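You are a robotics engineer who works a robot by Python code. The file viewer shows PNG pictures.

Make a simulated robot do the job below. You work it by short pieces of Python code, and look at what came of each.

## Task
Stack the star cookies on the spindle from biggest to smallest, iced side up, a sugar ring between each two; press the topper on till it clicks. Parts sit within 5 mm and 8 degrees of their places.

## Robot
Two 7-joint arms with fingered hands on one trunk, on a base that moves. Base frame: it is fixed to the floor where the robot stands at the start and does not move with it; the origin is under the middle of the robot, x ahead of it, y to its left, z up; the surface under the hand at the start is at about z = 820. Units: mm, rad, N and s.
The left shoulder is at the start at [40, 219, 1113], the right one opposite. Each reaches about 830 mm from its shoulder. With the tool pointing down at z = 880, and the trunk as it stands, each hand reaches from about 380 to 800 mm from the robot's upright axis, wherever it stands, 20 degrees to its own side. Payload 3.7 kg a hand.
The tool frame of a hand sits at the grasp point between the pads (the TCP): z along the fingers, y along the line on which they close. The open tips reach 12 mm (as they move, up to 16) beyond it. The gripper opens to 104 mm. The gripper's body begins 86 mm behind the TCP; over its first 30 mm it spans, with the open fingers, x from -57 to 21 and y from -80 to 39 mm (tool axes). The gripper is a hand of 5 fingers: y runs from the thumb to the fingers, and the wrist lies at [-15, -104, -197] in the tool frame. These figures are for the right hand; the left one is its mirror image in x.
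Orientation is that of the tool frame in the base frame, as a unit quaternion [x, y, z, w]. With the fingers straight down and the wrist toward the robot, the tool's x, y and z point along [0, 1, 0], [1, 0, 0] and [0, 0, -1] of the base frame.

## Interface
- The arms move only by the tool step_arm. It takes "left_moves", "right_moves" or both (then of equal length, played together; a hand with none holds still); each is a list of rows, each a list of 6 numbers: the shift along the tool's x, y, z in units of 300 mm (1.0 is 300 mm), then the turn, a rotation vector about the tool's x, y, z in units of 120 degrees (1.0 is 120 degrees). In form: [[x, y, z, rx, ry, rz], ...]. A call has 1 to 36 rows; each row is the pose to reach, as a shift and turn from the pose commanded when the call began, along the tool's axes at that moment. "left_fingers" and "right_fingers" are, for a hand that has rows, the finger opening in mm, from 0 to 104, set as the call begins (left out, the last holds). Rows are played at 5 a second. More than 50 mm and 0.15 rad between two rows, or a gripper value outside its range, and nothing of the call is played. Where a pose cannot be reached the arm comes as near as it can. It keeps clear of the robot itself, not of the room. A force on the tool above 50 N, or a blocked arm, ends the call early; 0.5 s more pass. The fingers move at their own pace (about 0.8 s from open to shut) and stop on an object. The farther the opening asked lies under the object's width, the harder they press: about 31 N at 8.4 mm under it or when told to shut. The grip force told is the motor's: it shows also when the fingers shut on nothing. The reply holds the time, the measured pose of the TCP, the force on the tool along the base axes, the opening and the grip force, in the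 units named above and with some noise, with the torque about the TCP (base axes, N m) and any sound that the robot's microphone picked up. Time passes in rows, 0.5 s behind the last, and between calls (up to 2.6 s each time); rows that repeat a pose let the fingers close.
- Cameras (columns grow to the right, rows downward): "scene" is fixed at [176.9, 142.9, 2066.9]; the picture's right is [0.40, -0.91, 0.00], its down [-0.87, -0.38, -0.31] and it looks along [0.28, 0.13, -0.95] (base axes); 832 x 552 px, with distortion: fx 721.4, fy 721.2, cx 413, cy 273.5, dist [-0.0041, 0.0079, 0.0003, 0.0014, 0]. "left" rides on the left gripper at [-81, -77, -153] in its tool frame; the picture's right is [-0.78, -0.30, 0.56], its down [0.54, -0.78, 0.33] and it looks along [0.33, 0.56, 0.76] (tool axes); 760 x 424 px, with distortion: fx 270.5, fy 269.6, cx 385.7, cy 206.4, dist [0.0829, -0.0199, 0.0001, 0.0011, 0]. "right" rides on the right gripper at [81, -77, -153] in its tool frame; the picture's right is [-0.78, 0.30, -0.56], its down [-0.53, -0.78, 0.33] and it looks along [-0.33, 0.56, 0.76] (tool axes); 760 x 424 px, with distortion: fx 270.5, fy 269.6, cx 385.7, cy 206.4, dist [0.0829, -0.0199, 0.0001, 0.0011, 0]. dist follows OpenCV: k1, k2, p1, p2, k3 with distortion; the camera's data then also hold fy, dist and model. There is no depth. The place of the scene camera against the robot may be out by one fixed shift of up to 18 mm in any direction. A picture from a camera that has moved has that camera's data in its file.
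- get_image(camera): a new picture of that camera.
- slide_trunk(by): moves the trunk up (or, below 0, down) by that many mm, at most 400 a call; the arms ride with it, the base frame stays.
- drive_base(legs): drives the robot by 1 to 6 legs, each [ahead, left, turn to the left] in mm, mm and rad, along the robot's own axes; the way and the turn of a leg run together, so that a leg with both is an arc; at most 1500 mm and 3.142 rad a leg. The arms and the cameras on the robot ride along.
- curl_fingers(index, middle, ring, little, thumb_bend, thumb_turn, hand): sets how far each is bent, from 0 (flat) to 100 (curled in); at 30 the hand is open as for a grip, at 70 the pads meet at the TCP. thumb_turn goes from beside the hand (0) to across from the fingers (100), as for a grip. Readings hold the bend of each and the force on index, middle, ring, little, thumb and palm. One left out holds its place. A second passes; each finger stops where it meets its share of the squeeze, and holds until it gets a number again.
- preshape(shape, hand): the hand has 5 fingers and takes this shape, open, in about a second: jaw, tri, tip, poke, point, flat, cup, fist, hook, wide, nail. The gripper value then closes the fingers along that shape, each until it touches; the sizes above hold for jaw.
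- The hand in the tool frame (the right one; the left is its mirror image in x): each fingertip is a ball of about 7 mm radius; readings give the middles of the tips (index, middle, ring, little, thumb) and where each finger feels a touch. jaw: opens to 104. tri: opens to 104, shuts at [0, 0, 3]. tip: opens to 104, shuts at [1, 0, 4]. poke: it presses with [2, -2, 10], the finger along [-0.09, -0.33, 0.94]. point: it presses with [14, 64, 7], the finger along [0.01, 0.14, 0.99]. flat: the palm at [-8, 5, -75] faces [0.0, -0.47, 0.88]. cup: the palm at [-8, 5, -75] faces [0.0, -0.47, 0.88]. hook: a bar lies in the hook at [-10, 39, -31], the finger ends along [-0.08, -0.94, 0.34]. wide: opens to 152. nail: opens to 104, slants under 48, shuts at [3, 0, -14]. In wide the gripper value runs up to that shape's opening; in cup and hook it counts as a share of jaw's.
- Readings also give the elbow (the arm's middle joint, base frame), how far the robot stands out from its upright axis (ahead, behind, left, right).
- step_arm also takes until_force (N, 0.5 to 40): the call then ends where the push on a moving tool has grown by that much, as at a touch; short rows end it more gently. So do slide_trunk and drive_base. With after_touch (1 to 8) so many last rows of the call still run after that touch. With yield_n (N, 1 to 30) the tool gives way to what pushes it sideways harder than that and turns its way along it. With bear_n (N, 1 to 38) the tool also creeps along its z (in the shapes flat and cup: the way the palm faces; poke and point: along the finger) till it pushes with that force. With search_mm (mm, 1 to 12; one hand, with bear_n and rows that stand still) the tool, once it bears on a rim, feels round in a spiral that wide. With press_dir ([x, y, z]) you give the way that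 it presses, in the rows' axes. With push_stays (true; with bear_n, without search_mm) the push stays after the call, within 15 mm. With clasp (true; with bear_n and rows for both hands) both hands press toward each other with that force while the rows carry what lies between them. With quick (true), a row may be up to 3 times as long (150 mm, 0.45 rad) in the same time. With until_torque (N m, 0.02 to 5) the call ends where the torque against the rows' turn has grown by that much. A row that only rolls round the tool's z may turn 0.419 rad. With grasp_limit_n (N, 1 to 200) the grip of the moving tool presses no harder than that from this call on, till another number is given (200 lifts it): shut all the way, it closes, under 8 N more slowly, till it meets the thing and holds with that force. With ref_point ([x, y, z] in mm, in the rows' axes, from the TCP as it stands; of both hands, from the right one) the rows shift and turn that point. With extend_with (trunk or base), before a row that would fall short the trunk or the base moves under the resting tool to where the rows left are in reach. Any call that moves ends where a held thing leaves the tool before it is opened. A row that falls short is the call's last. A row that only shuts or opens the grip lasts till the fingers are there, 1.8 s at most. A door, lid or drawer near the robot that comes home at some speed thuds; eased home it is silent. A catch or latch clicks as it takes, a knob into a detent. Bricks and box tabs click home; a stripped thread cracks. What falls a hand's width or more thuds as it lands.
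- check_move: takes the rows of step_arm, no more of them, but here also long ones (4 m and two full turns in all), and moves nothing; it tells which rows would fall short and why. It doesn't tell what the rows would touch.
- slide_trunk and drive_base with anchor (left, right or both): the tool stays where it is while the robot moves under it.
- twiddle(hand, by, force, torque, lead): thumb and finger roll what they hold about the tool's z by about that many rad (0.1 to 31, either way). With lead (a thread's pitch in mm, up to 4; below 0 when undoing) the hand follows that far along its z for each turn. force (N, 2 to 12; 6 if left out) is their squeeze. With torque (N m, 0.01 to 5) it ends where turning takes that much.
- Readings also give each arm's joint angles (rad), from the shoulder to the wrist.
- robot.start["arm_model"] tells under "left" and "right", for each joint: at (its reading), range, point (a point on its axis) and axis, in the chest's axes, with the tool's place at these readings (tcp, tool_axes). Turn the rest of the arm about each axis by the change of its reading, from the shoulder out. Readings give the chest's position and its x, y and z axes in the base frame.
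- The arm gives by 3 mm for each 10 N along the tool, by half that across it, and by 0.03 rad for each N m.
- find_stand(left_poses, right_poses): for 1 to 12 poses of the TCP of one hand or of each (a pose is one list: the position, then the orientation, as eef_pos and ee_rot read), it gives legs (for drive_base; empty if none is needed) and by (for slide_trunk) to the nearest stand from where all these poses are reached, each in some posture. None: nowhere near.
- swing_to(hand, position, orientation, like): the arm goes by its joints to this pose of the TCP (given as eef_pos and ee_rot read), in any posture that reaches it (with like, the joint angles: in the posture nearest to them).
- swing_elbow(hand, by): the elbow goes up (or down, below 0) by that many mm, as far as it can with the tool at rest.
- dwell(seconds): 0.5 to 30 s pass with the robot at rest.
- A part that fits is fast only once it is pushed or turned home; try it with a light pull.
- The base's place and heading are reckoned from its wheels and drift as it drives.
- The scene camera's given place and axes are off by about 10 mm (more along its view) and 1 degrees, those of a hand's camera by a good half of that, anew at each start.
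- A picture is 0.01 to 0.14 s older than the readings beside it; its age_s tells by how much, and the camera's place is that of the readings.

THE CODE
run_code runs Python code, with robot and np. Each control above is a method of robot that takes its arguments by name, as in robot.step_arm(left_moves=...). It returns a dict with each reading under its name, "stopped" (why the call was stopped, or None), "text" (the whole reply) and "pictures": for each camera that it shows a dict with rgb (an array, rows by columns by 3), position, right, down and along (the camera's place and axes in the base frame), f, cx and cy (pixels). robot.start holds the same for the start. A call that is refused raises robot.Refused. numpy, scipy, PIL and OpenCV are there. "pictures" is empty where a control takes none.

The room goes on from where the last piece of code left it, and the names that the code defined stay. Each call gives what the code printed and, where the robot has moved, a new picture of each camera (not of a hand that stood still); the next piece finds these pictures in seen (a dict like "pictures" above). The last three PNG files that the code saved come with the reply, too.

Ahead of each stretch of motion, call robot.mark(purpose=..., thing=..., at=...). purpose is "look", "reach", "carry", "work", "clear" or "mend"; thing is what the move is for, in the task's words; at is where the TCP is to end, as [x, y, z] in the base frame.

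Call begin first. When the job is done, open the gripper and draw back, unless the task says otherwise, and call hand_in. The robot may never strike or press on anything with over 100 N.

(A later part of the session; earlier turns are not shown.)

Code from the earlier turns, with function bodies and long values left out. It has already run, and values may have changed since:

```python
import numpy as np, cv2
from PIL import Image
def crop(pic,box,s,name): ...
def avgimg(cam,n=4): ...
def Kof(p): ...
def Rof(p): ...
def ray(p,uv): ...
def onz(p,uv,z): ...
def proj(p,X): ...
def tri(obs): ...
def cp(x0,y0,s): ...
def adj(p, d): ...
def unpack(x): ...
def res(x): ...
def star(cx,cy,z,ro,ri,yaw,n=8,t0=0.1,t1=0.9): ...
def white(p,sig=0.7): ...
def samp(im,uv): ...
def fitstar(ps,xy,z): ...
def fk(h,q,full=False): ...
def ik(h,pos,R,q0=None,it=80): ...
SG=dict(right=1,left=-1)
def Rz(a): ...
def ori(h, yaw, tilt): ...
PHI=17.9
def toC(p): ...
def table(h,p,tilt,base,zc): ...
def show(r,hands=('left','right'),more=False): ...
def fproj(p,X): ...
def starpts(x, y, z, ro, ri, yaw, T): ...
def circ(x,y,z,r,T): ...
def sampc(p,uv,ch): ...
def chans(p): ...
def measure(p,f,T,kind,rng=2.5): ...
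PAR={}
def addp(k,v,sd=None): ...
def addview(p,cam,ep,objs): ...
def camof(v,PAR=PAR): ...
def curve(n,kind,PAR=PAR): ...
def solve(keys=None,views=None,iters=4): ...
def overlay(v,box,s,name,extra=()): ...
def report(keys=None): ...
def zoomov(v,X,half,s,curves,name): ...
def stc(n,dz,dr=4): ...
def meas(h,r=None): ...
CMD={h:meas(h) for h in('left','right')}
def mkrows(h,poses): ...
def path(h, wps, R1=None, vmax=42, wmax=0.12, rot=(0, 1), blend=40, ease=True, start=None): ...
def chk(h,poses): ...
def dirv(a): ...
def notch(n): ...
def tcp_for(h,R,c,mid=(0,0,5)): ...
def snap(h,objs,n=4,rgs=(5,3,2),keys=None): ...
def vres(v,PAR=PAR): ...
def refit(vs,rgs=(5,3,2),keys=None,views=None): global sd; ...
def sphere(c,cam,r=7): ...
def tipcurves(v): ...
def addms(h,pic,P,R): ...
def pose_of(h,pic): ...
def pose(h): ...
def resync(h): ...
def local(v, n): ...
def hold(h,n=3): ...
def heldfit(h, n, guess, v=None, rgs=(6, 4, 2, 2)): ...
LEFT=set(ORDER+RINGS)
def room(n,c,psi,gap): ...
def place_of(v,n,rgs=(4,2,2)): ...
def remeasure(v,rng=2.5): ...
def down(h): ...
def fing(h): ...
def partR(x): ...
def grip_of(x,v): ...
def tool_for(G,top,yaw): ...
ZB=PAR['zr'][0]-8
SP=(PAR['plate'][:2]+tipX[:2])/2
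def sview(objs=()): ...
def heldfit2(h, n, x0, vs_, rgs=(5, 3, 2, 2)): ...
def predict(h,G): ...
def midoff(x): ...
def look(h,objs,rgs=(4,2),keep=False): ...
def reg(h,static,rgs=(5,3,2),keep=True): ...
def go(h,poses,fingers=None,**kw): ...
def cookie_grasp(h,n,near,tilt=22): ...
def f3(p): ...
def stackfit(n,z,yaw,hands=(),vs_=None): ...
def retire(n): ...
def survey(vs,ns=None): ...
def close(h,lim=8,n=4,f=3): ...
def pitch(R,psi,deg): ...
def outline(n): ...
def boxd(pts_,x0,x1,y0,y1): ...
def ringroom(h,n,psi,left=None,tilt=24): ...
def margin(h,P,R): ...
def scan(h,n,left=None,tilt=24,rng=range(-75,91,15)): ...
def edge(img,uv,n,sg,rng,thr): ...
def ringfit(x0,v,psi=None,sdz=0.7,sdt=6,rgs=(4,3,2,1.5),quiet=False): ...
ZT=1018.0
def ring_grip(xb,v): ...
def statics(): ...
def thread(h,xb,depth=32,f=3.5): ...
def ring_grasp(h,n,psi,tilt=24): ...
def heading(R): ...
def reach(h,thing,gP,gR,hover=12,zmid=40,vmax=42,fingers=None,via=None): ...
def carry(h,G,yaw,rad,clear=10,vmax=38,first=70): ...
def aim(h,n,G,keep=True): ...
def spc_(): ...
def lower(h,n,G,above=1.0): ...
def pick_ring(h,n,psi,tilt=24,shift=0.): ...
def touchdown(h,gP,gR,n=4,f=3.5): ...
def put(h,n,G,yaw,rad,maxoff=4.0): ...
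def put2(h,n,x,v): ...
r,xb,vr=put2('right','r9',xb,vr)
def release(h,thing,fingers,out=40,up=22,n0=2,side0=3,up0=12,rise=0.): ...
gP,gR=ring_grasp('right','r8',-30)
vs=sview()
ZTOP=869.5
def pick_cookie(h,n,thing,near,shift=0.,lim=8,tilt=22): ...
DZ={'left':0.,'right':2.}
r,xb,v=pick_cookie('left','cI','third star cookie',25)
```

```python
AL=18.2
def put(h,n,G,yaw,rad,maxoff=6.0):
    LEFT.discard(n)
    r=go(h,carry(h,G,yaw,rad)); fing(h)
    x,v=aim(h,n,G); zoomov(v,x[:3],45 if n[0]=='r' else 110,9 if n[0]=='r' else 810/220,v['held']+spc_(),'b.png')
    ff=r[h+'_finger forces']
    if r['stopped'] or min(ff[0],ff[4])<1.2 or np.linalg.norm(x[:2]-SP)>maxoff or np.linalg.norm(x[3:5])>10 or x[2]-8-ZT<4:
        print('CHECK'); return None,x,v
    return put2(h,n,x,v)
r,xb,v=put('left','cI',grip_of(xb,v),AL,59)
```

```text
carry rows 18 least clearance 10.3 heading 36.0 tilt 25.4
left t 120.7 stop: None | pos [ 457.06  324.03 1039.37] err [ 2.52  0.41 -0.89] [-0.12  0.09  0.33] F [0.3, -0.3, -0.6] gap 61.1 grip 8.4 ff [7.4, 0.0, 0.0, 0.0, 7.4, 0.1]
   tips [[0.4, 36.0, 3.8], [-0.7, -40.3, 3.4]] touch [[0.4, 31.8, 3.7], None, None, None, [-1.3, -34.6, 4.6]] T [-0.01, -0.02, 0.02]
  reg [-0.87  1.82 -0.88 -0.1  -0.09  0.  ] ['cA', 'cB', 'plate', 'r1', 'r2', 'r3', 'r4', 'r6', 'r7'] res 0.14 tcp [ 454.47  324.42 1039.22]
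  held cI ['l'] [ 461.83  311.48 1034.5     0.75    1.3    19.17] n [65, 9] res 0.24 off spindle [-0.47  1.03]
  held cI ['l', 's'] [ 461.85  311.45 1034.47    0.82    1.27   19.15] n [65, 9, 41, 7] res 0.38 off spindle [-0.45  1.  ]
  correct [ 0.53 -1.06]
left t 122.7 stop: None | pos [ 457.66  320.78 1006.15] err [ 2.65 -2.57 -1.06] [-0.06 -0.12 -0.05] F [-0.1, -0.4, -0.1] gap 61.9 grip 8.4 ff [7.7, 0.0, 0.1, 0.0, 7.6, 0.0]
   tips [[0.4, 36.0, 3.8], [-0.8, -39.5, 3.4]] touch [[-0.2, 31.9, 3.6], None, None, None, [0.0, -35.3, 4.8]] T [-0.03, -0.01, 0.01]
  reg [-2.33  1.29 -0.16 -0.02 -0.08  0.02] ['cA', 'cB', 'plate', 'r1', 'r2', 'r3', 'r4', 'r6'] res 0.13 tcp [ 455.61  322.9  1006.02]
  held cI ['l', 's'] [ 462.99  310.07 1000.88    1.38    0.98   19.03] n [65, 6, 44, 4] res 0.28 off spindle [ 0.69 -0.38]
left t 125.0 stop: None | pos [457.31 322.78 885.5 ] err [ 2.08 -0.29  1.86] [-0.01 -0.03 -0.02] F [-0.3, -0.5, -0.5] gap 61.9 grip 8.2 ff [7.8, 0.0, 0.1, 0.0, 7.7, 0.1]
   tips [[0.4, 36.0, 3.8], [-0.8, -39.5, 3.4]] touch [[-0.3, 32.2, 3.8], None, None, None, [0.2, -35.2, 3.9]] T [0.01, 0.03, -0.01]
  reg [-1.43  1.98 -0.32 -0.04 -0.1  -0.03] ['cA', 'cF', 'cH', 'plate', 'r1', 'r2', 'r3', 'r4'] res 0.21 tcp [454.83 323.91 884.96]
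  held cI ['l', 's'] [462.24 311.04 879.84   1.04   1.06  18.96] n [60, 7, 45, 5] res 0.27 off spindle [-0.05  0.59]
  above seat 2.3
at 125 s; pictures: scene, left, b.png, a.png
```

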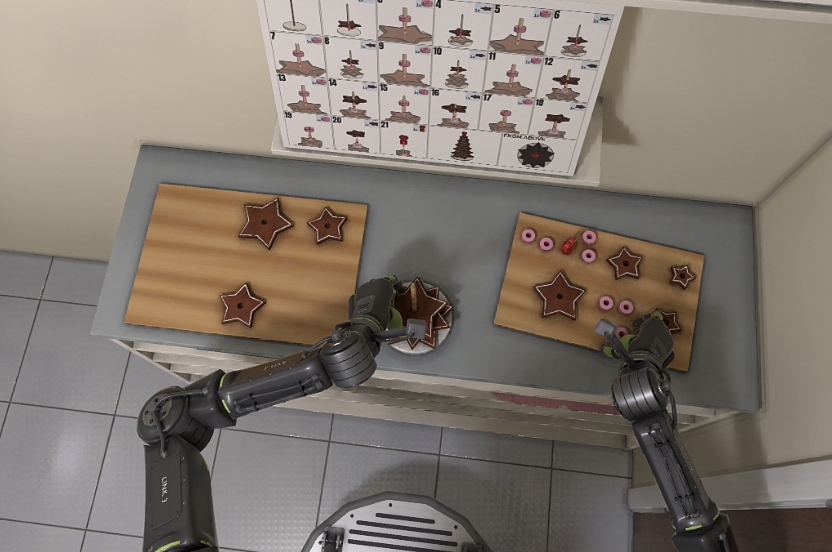

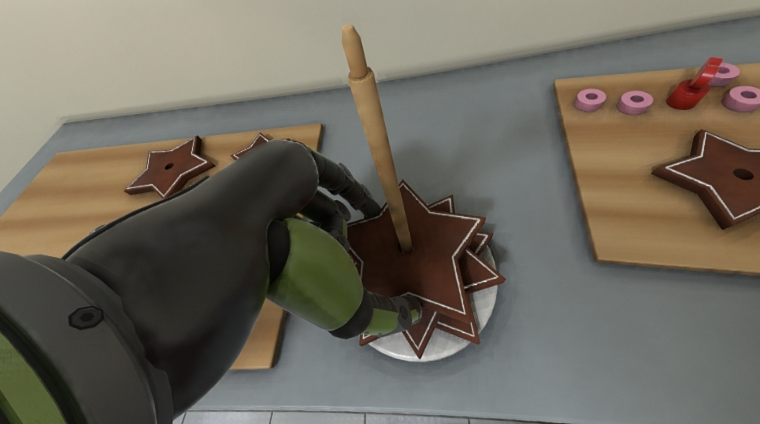

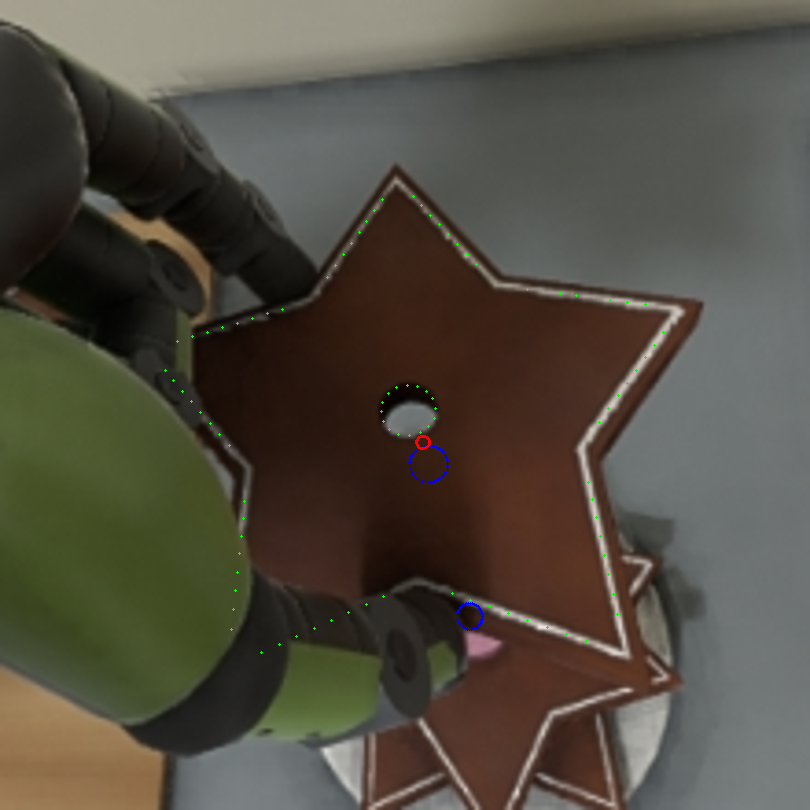

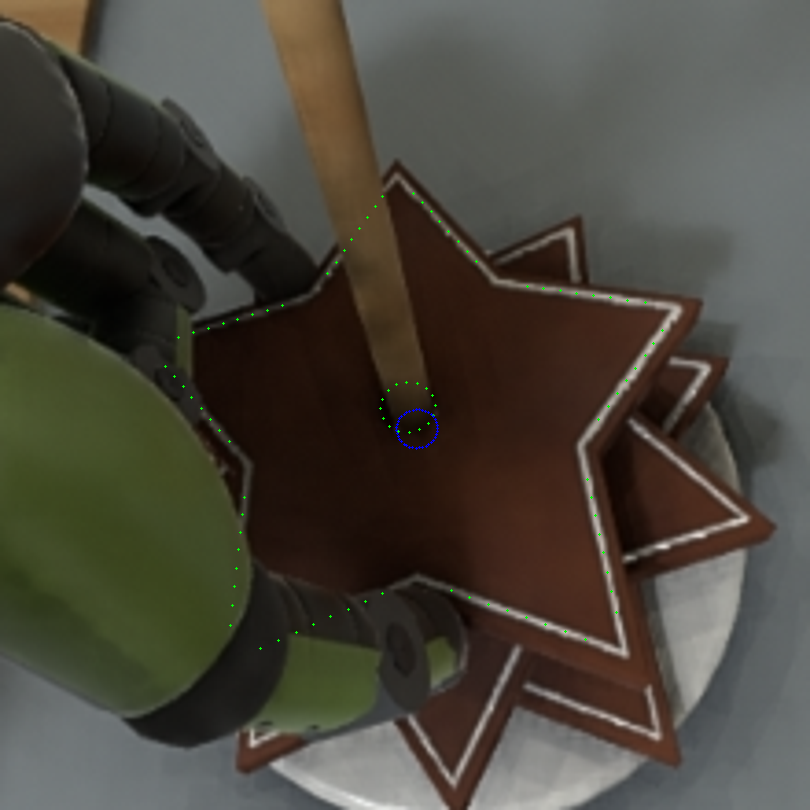

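```python
release('left','third star cookie',74,out=30,up=28,up0=17,rise=-1.5)
gP,gR,gap,psi,c_=cookie_grasp('left','cF',20,18); print(gP,gap,psi,room('cF',c_,psi,74),margin('left',gP,gR))
reach('left','fourth star cookie',gP,gR,hover=14,zmid=35)
vs=sview(); survey(vs); 
vl=reg('left',[m for m in statics() if m!='cF'],keep=True)
xs=stackfit('cI',877.5,19,vs_=[vs,vl])
ZTOP=xs[2]
def prep_ring(h,n):
    v=reg(h,[m for m in statics() if m!=n],keep=False); old=PAR[n].copy(); x=ringfit(np.r_[PAR[n],ZB+8,0,0],v,heading(CMD[h][1]),sdz=.2,sdt=2)
    ok=np.linalg.norm(x[:2]-old)<2
    if ok: PAR[n][:]=x[:2]
    else: print('CHECK ring moved')
    return ok
if prep_ring('right','r8'): r,xb,vr=pick_ring('right','r8',-30)
```

```text
left t 126.6 stop: None | pos [437.99 348.2  912.63] err [ 0.99  0.16 -0.33] [-0.03 -0.05 -0.06] F [0.5, -0.1, -0.2] gap 76.4 grip 0.0 ff [0.0, 0.0, 0.0, 0.1, 0.0, 0.0]
[506.68 650.01 836.95] 60.54720189042851 19.048493959319366 [(np.float64(90.7), 'cH'), (np.float64(65.1), 'cJ')] 0.8136914935756561
left t 129.8 stop: None | pos [508.01 651.14 850.22] err [ 1.33  1.12 -0.73] [ 0.    0.12 -0.11] F [-0.4, -0.6, 0.9] gap 76.4 grip 0.1 ff [0.0, 0.0, 0.0, 0.0, 0.0, 0.0]
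   q [1.138, 0.653, -0.855, 0.892, 1.251, -1.0, 0.15] elbow [ 280.8   544.34 1016.3 ]
  survey cA:0.1(39) cB:0.0(40) cC:0.2(21) cD:0.0(40) cF:0.0(35) cH:0.1(40) cJ:0.0(40) r1:0.1(24) r2:0.0(24) r3:0.1(24) r4:0.1(24) r6:0.1(24) r7:0.1(24) r8:0.4(13)
  reg [ 0.16  0.61 -0.73 -0.01  0.03  0.03] ['cH'] res 0.16 tcp [507.1  650.79 850.45]
  held cI ['s', 'l'] [461.84 310.82 878.92  -0.88  -0.07  18.82] n [77, 9, 0, 0] res 0.25 off spindle [-0.46  0.37]
  reg [ 0.61  1.24 -1.79  0.1  -0.05 -0.03] ['cA', 'cB', 'cD', 'r1', 'r2', 'r3', 'r4', 'r6', 'r7'] res 0.2 tcp [586.8  -27.26 832.37]
  ring [582.   -27.56 835.25   0.61   2.54] [12, 8, 15, 15, 25] res 0.27 off spindle [ 119.7  -338.01]
right t 131.1 stop: None | pos [584.95 -25.59 822.26] err [-0.11 -0.34 -3.42] [ 0.35 -0.06 -0.04] F [0.3, -0.5, 3.6] gap 36.6 grip 0.1 ff [0.8, 0.1, 0.0, 0.2, 2.8, 0.1]
   tips [[1.2, 26.5, -13.6], [2.2, -25.6, -14.7]] touch [[-2.7, 21.3, -7.5], None, None, None, [-1.4, -28.3, -6.8]] T [0.03, 0.07, -0.03]
  reg [-0.4   0.26 -0.32  0.08 -0.1   0.04] ['cA', 'cB', 'cD', 'r2', 'r3', 'r4', 'r6', 'r7'] res 0.2 tcp [584.99 -24.82 822.35]
  height over plan 0.2
  ring [582.01 -27.61 835.24   1.68   2.36] [6, 6, 14, 14, 26] res 0.27 off spindle [ 119.72 -338.06]
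  ring from mid [-0.22  0.3   1.05]
right t 132.4 stop: None | pos [584.96 -25.53 821.83] err [-0.04 -0.71 -0.52] [-0.13  0.17 -0.03] F [-0.6, -0.2, 1.6] gap 19.0 grip 5.3 ff [4.6, 0.0, 0.0, 0.0, 6.1, 0.1]
   tips [[2.5, 14.8, -13.3], [2.2, -19.5, -14.8]] touch [[1.1, 10.7, -11.8], None, None, None, [2.4, -15.3, -11.8]] T [-0.01, 0.07, -0.03]
  reg [-0.33  0.24 -0.38  0.08 -0.09  0.03] ['cA', 'cB', 'cD', 'r2', 'r3', 'r4', 'r6', 'r7'] res 0.19 tcp [584.94 -24.81 821.99]
  ring [580.98 -26.8  835.25   1.09   2.94] [8, 7, 15, 15, 25] res 0.27 off spindle [ 118.68 -337.25]
right t 133.4 stop: None | pos [586.13 -24.46 841.58] err [ 1.19  0.35 -0.41] [ 0.04  0.04 -0.12] F [-0.2, 0.0, 0.3] gap 17.7 grip 3.3 ff [4.1, 0.0, 0.1, 0.1, 3.9, 0.0]
   tips [[3.1, 16.5, -13.2], [3.4, -18.5, -15.2]] touch [[0.7, 10.6, -13.2], None, None, None, [3.9, -12.5, -14.3]] T [0.02, -0.02, 0.01]
  reg [ 0.64  0.72 -0.73  0.13 -0.07 -0.08] ['cA', 'cB', 'cD', 'r1', 'r2', 'r3', 'r4', 'r6', 'r7'] res 0.2 tcp [585.45 -24.71 842.05]
  ring [581.79 -27.01 855.04   2.05   3.4 ] [12, 9, 14, 14, 27] res 0.29 off spindle [ 119.5  -337.46]
at 133 s; pictures: scene, right, left, a.png
```

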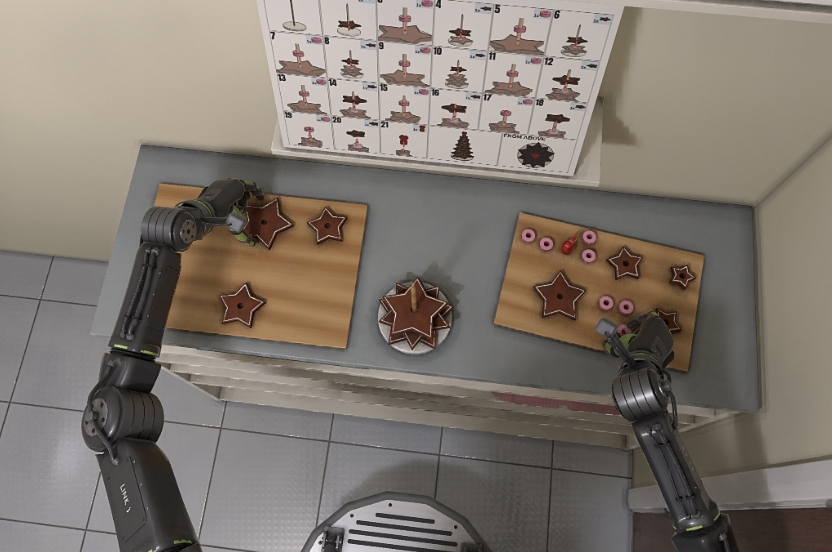

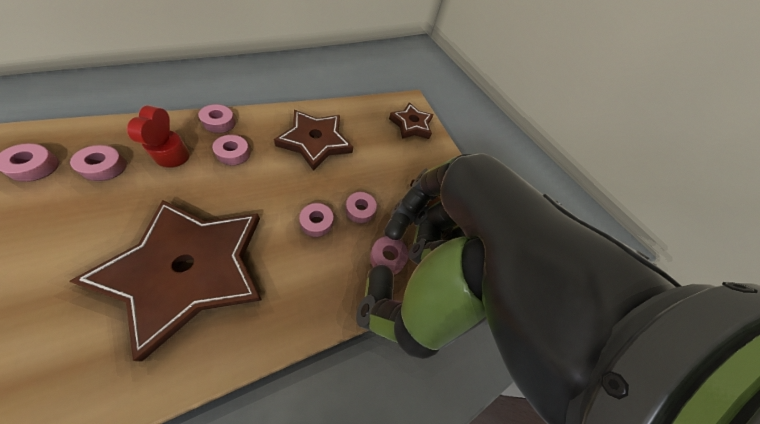

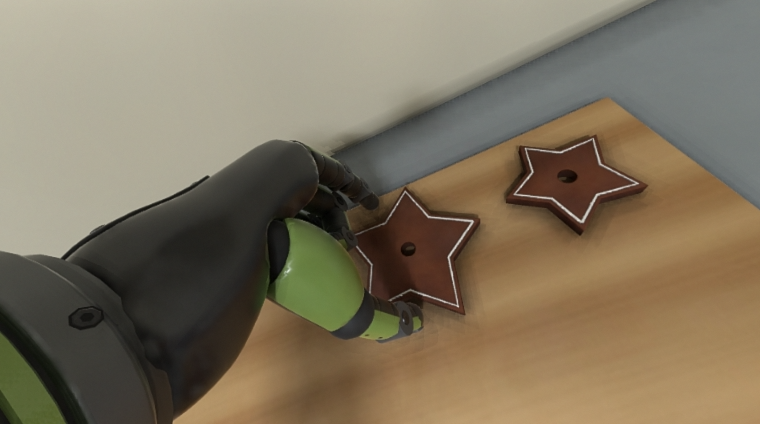

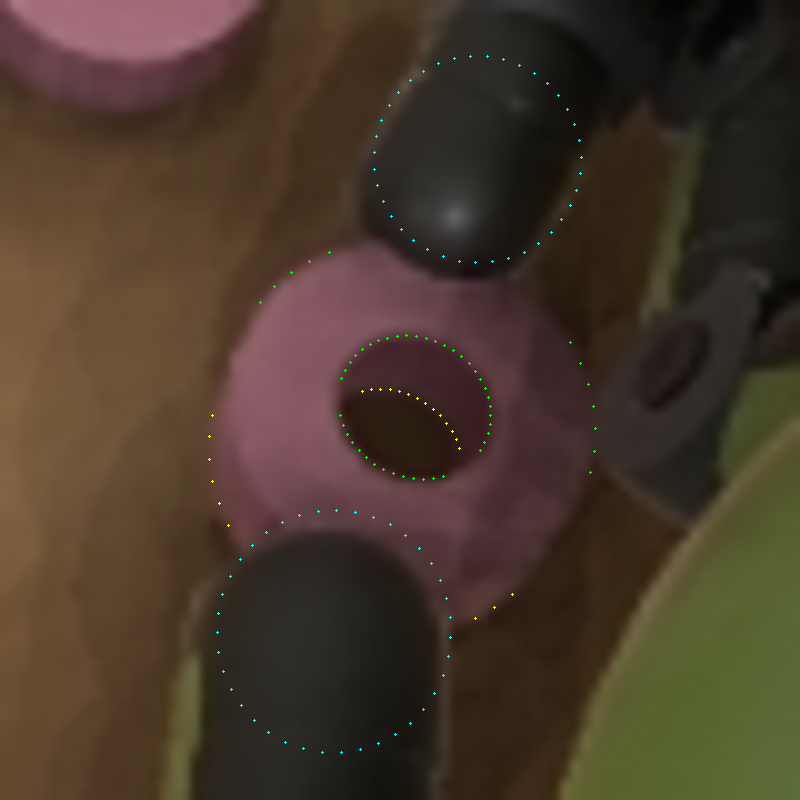

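```python
_lower=lower
def lower(h,n,G): return _lower(h,n,G,above=1.8 if n[0]=='r' else 1.5)
r,xb,vr=put('right','r8',ring_grip(xb,vr),20-heading(CMD['right'][1]),14)
for n in ('r6','r7','r4','r3'): scan('right',n,rng=range(-70,61,10))
```

```text
carry rows 16 least clearance 10.3 heading 20.0 tilt 24.4
right t 137.6 stop: None | pos [ 461.62  316.33 1021.45] err [-1.27  1.59 -1.56] [0.05 0.12 0.13] F [0.0, 0.0, -0.2] gap 17.6 grip 2.5 ff [3.9, 0.1, 0.0, 0.0, 3.8, 0.0]
   tips [[3.1, 16.5, -13.2], [3.4, -18.5, -15.2]] touch [[2.5, 11.4, -13.5], None, None, None, [3.6, -11.1, -13.6]] T [0.0, -0.02, 0.0]
  reg [ 1.38 -0.01  0.66  0.04  0.14 -0.09] ['cF', 'cH', 'cJ', 'plate'] res 0.18 tcp [ 463.19  315.07 1021.3 ]
  ring [ 463.09  310.9  1033.01    0.67    1.7 ] [11, 7, 15, 15, 25] res 0.27 off spindle [0.8  0.45]
  correct [-0.68 -0.5 ]
right t 139.6 stop: None | pos [462.7  313.79 987.85] err [ 0.19 -0.79 -1.44] [ 0.03  0.11 -0.08] F [-0.1, 0.3, 0.6] gap 17.6 grip 3.1 ff [3.9, 0.0, 0.0, 0.1, 3.8, 0.0]
   tips [[3.1, 16.5, -13.2], [3.4, -18.5, -15.2]] touch [[2.6, 11.2, -12.5], None, None, None, [2.3, -12.4, -14.5]] T [0.01, 0.01, 0.01]
  reg [-0.18 -0.39 -0.31  0.06 -0.01 -0.12] ['cF', 'cH', 'cJ', 'plate'] res 0.16 tcp [462.83 314.18 988.36]
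  ring [463.28 310.14 999.35   3.26  -3.49] [10, 8, 3, 16, 13] res 0.64 off spindle [ 0.98 -0.31]
right t 141.7 stop: None | pos [459.84 313.42 877.39] err [-2.26 -0.8  -0.34] [-0.13  0.08 -0.04] F [-0.3, 0.9, -1.1] gap 17.6 grip 3.1 ff [3.9, 0.0, 0.1, 0.1, 3.7, 0.0]
   tips [[3.1, 16.5, -13.2], [3.4, -18.5, -15.2]] touch [[1.4, 11.4, -12.2], None, None, None, [3.4, -12.2, -13.8]] T [-0.01, -0.02, 0.02]
  reg [ 0.46 -1.76  0.78  0.1  -0.06 -0.02] ['cB', 'cF', 'cH', 'cJ', 'plate', 'r1', 'r2', 'r3', 'r4'] res 0.2 tcp [461.72 314.62 877.83]
  ring [462.43 310.54 888.55   4.86  -3.39] [10, 8, 1, 15, 9] res 0.5 off spindle [0.13 0.09]
  above seat 1.6
r6 -70: -7 r7/idx m0.18 | -60: -7 r7/idx m0.29 | -50: -2 r7/idx m0.41 | -40: -6 r7/kn m0.56 | -30: -10 r7/kn m0.70 | -20: -15 r7/kn m0.83 | -10: -17 r7/kn m0.91 | 0: -17 r7/kn m0.98 | 10: -17 r7/kn m1.05 | 20: -15 r7/kn m1.02 | 30: -10 r7/kn m0.94 | 40: -5 r7/kn m0.82 | 50: -1 cB/kn m0.69 | 60: -9 cB/kn m0.45
r7 -70: -8 r6/thb m0.22 | -60: -8 r6/thb m0.34 | -50: -3 r6/thb m0.48 | -40: -10 cC/kn m0.62 | -30: -15 cC/kn m0.76 | -20: -13 cC/kn m0.89 | -10: -12 cC/kn m0.95 | 0: -12 cC/kn m1.03 | 10: -10 cC/kn m1.07 | 20: -9 cC/kn m1.01 | 30: -3 cC/kn m0.90 | 40: 6 cC/kn m0.78 | 50: 7 cB/kn m0.63 | 60: -2 cB/kn m0.10
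r4 -70: -12 top/hand m0.38 | -60: -5 top/hand m0.46 | -50: 1 top/hand m0.55 | -40: -6 cB/kn m0.66 | -30: -10 cB/kn m0.78 | -20: -14 cB/kn m0.89 | -10: -17 cB/kn m0.98 | 0: -14 cB/kn m1.02 | 10: -17 cB/kn m0.97 | 20: -13 cB/kn m0.80 | 30: -8 cB/kn m0.54 | 40: -6 r3/idx m-1.00 | 50: -3 r3/kn m-1.00 | 60: -8 r3/kn m-1.00
r3 -70: -29 top/hand m0.55 | -60: -25 top/hand m0.60 | -50: -22 top/hand m0.68 | -40: -18 top/hand m0.77 | -30: -15 top/hand m0.84 | -20: -8 top/hand m0.88 | -10: -4 cB/kn m0.91 | 0: -8 r4/thb m0.81 | 10: -8 r4/thb m0.64 | 20: -8 r4/thb m0.28 | 30: -8 r4/thb m-1.00 | 40: -7 r4/thb m-1.00 | 50: -1 r4/thb m-1.00 | 60: 4 r4/thb m-1.00
at 142 s; pictures: scene, right, b.png, a.png
```

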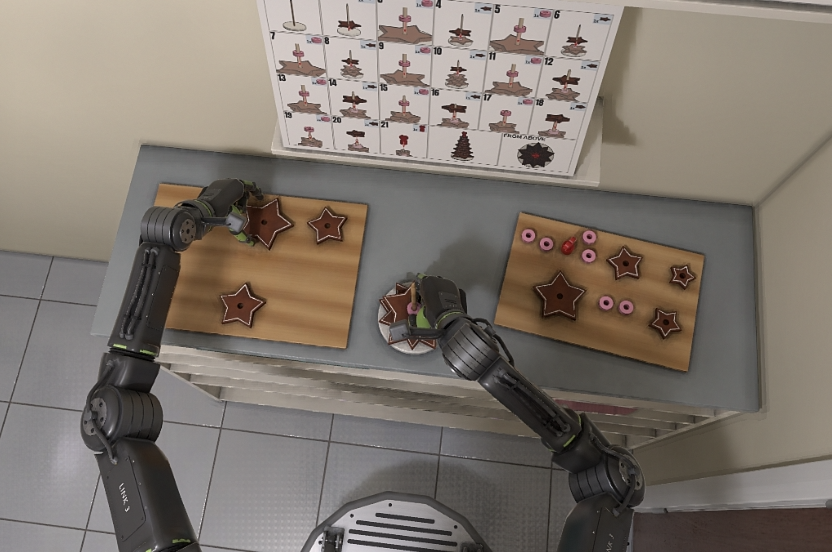

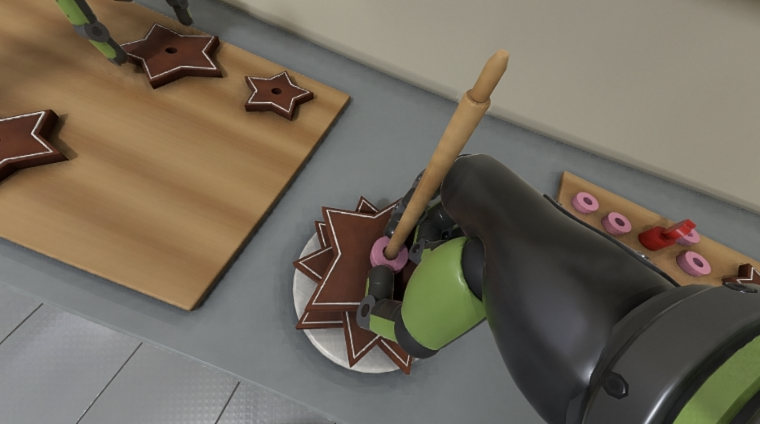

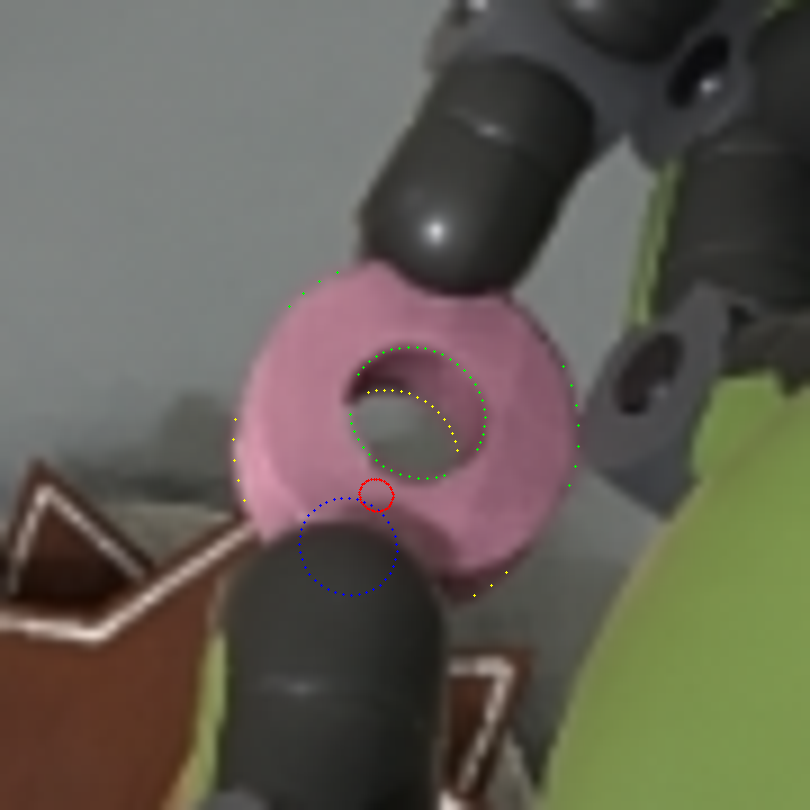

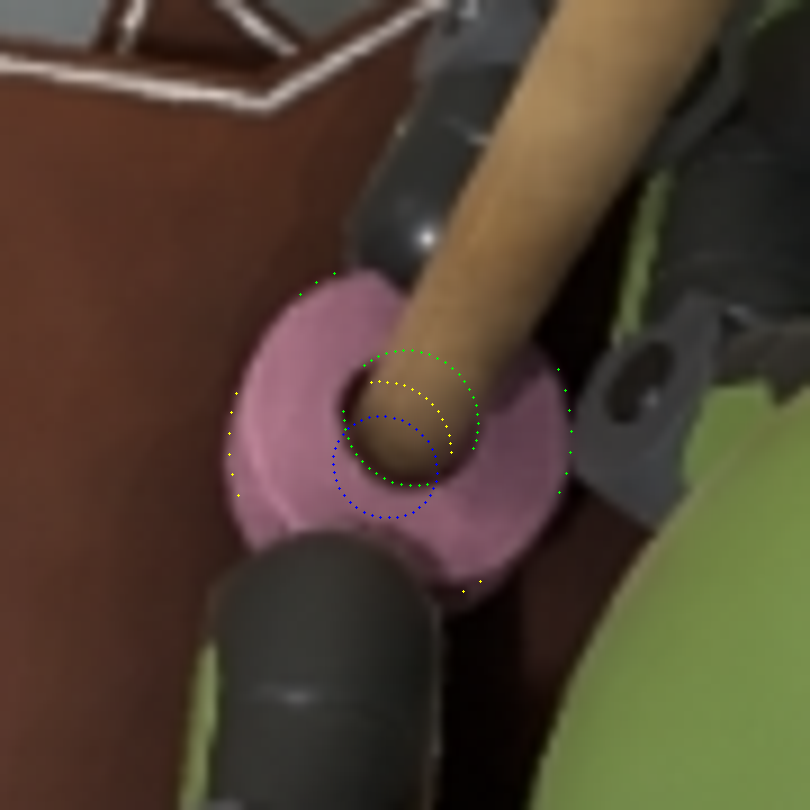

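```python
release('right','sugar ring',36,rise=-0.5)
ZTOP+=8.6
gP,gR=ring_grasp('right','r7',44); reach('right','sugar ring',gP,gR,hover=10)
vs=sview(); survey(vs); stackfit('cI',878.9,19,vs_=[vs])
r,xb,v=pick_cookie('left','cF','fourth star cookie',20,tilt=18)
```

```text
right t 143.8 stop: None | pos [475.16 276.43 900.42] err [-0.36 -0.65  0.58] [ 0.09  0.07 -0.02] F [0.8, -0.5, -0.1] gap 36.4 grip 0.1 ff [0.0, 0.0, 0.0, 0.0, 0.0, 0.0]
right t 147.3 stop: None | pos [629.13 -13.55 834.51] err [-0.4   1.72  2.33] [-0.32  0.2  -0.09] F [-0.9, 0.5, -1.6] gap 36.4 grip 0.0 ff [0.1, 0.0, 0.0, 0.1, 0.0, 0.0]
   q [0.963, 0.742, -0.541, 0.876, 1.527, -1.342, -0.487] elbow [ 252.86 -280.39  991.8 ]
  survey cA:0.1(39) cB:0.1(24) cC:0.4(11) cD:0.3(27) cF:0.1(35) cH:0.1(40) cJ:0.0(40) r1:0.1(24) r2:0.0(24) r3:0.0(24) r4:0.1(24) r6:0.1(24) r7:0.6(24)
  held cI ['s'] [461.72 310.76 879.4   -0.62   0.07  18.85] n [76, 13] res 0.21 off spindle [-0.58  0.31]
  reg [-0.32  1.01 -1.69 -0.02  0.03  0.01] ['cH'] res 0.27 tcp [507.58 650.75 850.2 ]
  part cF [511.31 637.14   0.87] [36]
left t 149.0 stop: None | pos [507.31 649.23 839.53] err [ 0.35 -0.63 -0.92] [-0.07  0.06  0.06] F [-0.8, -0.5, 5.1] gap 61.2 grip 1.7 ff [2.4, 0.0, 0.1, 0.0, 4.2, 0.0]
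   tips [[-0.2, 35.5, 4.1], [-0.9, -39.2, 2.9]] touch [[2.6, 36.7, 9.5], None, None, None, [3.4, -41.2, 10.3]] T [-0.05, 0.09, 0.02]
  reg [-0.25  0.37 -0.35 -0.01  0.02  0.02] ['cH'] res 0.15 tcp [506.8  649.38 839.69]
  height over plan 2.7 aside [-0.17 -0.48]
left t 150.2 stop: None | pos [506.89 649.14 839.48] err [ 0.09 -0.24 -0.21] [0.04 0.06 0.04] F [1.0, -0.3, 3.0] gap 56.4 grip 8.0 ff [8.4, 0.0, 0.1, 0.1, 10.6, 0.0]
   tips [[0.4, 34.3, 4.6], [-1.4, -36.4, 2.6]] touch [[0.3, 31.3, 5.0], None, None, None, [-0.3, -33.8, 6.0]] T [-0.01, 0.07, 0.0]
  reg [-0.09  0.32 -0.33 -0.01  0.01  0.02] ['cH'] res 0.17 tcp [506.41 649.18 839.62]
  part cF [510.42 636.46   1.28] [36]
left t 151.5 stop: None | pos [507.43 648.9  863.75] err [ 1.02 -0.28 -0.87] [ 0.24 -0.41 -0.05] F [-0.2, -0.8, -1.0] gap 55.9 grip 8.4 ff [7.6, 0.0, 0.0, 0.0, 7.5, 0.1]
   tips [[0.4, 34.3, 4.6], [0.7, -35.8, 3.0]] touch [[-0.6, 30.0, 3.7], None, None, None, [-0.9, -31.4, 4.1]] T [0.0, 0.01, 0.03]
  reg [-0.53  0.35  0.01 -0.05 -0.03 -0.  ] ['cH'] res 0.14 tcp [506.98 649.55 863.71]
  held cF ['l'] [510.72 637.2  858.91   2.79   0.16   0.55] n [70, 16] res 0.22 off spindle [ 48.42 326.75]
  from tcp [  3.74 -12.35  -4.8 ]
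at 151 s; pictures: scene, right, left, b.png
```

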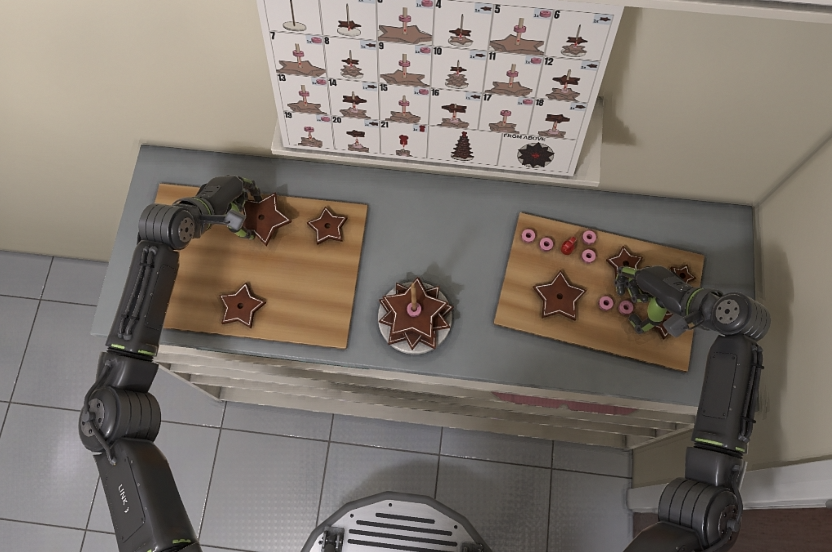

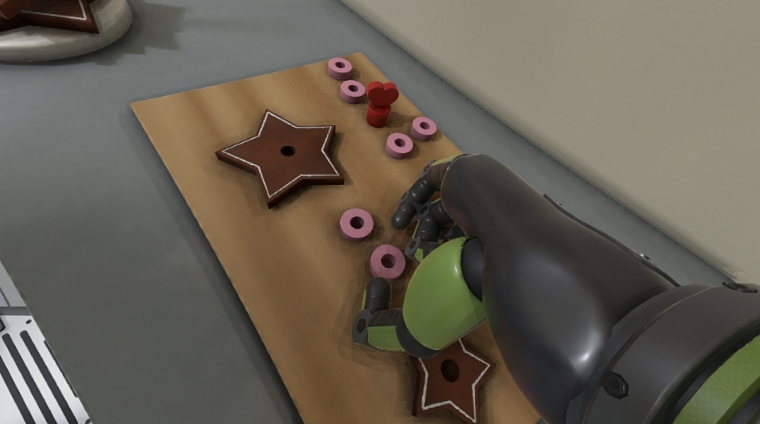

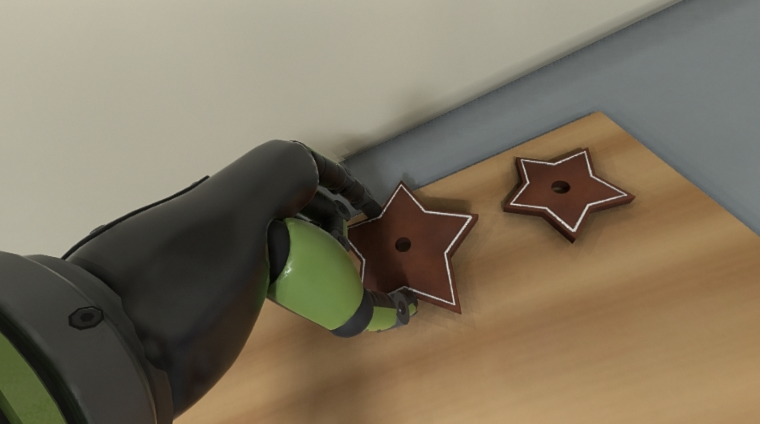

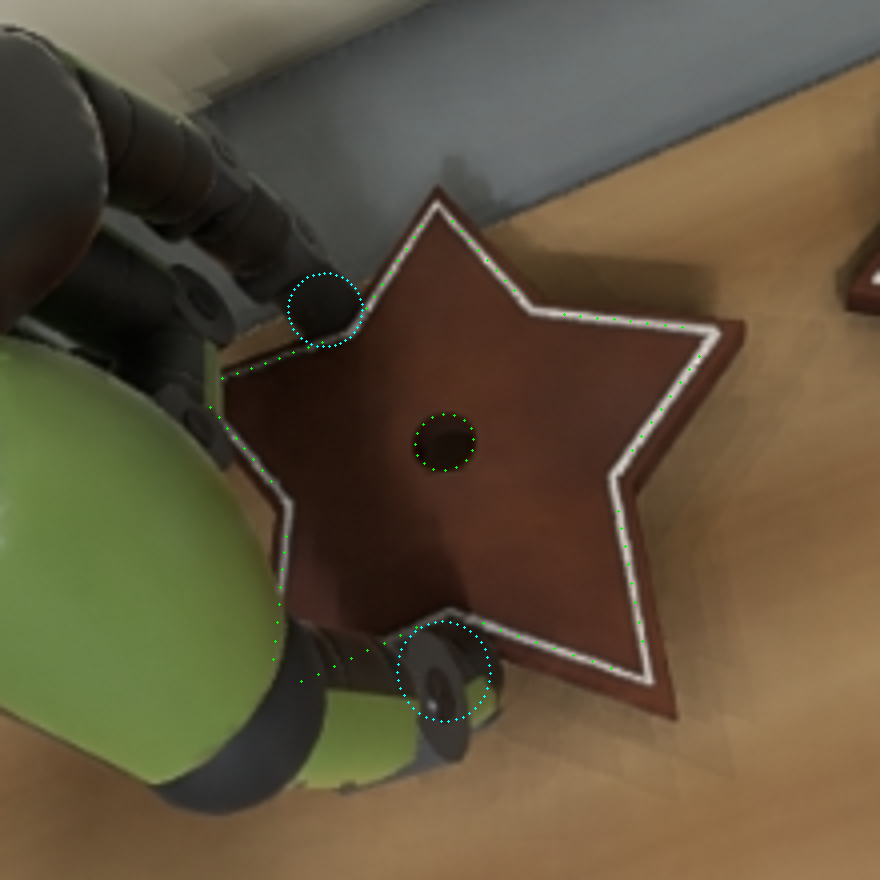

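```python
# balls that cover the right hand, wrist and camera (tool frame), to test paths against shelf, walls and spindle
HB=np.array([[0,45,-30,22],[-20,22,-65,28],[5,22,-65,24],[-38,18,-65,26],[-15,-10,-105,42],[-15,-45,-140,45],[-15,-104,-197,68],[-15,-75,-165,52],[81,-77,-160,34],[40,-85,-170,22],[0,-40,-55,28]],float)
def clearance(h,poses):
    best=dict(shelf=999,wall=999,side=999,spindle=999)
    for P,R in poses:
        W=P+(HB[:,:3]*[SG[h],1,1])@R.T; Cc=W@Rz(PHI); rad=HB[:,3]
        d=np.sqrt(np.maximum(684-Cc[:,0],0)**2+np.maximum(np.maximum(-112-Cc[:,1],Cc[:,1]-385),0)**2+np.maximum(1088-Cc[:,2],0)**2)-rad
        best['shelf']=min(best['shelf'],d.min()); best['wall']=min(best['wall'],(818-Cc[:,0]-rad).min()); best['side']=min(best['side'],(Cc[:,1]+445-rad).min())
        d=np.sqrt(((W[:,:2]-SP)**2).sum(1)+np.maximum(W[:,2]-ZT,0)**2)-rad-4; best['spindle']=min(best['spindle'],d[6:10].min())
    print('  clear',{k:round(float(a)) for k,a in best.items()}); return min(best.values())
_carry=carry
def carry(h,G,yaw,rad,**kw):
    pp=_carry(h,G,yaw,rad,**kw); assert clearance(h,pp)>10; return pp
def reach(h,thing,gP,gR,hover=12,zmid=40,vmax=42,fingers=None,via=None,rot=(0.1,.85)):
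    w=[gP+[0,0,zmid+hover],gP+[0,0,hover]]
    pp=path(h,(via or [])+w,gR,vmax=vmax,rot=rot,blend=45,wmax=.13); assert clearance(h,pp)>10
    robot.mark(purpose='reach',thing=thing,at=f3(gP))
    r=go(h,pp,fingers=fingers); print('   q',r[h+'_joint angles'],'elbow',toC(r[h+'_elbow'])); return r
ZTOP=887.8
r,xb,v=put('left','cF',grip_of(xb,v),AL-36,54)
```

```text
carry rows 15 least clearance 10.3 heading 0.5 tilt 20.5
  clear {'shelf': 17, 'wall': 70, 'side': 580, 'spindle': 149}
left t 155.3 stop: None | pos [ 462.96  324.23 1040.43] err [0.26 0.66 0.25] [-0.26  0.2  -0.13] F [0.2, -0.2, 0.0] gap 56.0 grip 8.1 ff [7.4, 0.0, 0.0, 0.1, 7.3, 0.1]
   tips [[0.4, 34.3, 4.6], [-0.9, -35.5, 3.6]] touch [[-0.7, 29.2, 3.4], None, None, None, [-2.1, -30.2, 3.7]] T [-0.01, -0.01, -0.02]
  reg [ 0.43  0.72 -0.24 -0.14 -0.01 -0.01] ['cA', 'cB', 'cC', 'cH', 'plate', 'r1', 'r2', 'r3', 'r4', 'r6', 'r7'] res 0.14 tcp [ 461.75  324.28 1040.03]
  held cF ['l'] [ 461.5   310.6  1036.1     0.26    0.92  -17.  ] n [71, 15] res 0.26 off spindle [-0.8   0.15]
  held cF ['l', 's'] [ 461.79  310.51 1035.38    0.37    0.4   -16.97] n [72, 15, 58, 13] res 0.55 off spindle [-0.51  0.05]
  correct [ 0.54 -0.08]
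left t 157.4 stop: None | pos [ 463.52  324.93 1008.39] err [1.24 0.73 0.36] [-0.   -0.08 -0.06] F [0.0, -0.2, 0.1] gap 55.5 grip 8.5 ff [7.7, 0.0, 0.0, 0.0, 7.7, 0.0]
   tips [[0.4, 34.3, 4.6], [-0.9, -35.5, 3.6]] touch [[-1.3, 30.0, 3.8], None, None, None, [-1.6, -31.2, 3.7]] T [-0.03, -0.02, 0.01]
  reg [ 0.14  1.09  0.09 -0.09  0.01 -0.04] ['cA', 'cB', 'cC', 'plate', 'r1', 'r2', 'r3', 'r4', 'r6', 'r7'] res 0.13 tcp [ 462.41  325.26 1007.63]
  held cF ['l', 's'] [ 462.3   311.71 1003.13    0.18    0.38  -17.38] n [72, 11, 58, 9] res 0.39 off spindle [0.01 1.26]
left t 159.4 stop: None | pos [463.14 323.15 902.92] err [ 0.72 -1.35  1.13] [-0.18 -0.09 -0.07] F [0.4, 0.1, -0.2] gap 55.5 grip 8.0 ff [7.7, 0.0, 0.1, 0.0, 7.7, 0.1]
   tips [[0.4, 34.3, 4.6], [-0.9, -35.5, 3.6]] touch [[-0.8, 30.6, 4.2], None, None, None, [-1.9, -30.9, 3.9]] T [0.01, 0.0, 0.0]
  reg [ 0.29  0.86 -0.04 -0.11 -0.08  0.05] ['cA', 'cB', 'plate', 'r1', 'r2', 'r3', 'r4', 'r6', 'r7'] res 0.16 tcp [462.13 323.61 902.41]
  held cF ['l', 's'] [461.94 310.12 898.04   0.68   0.56 -17.47] n [66, 11, 60, 9] res 0.32 off spindle [-0.36 -0.33]
  above seat 2.2
at 159 s; pictures: scene, left, b.png, a.png
```

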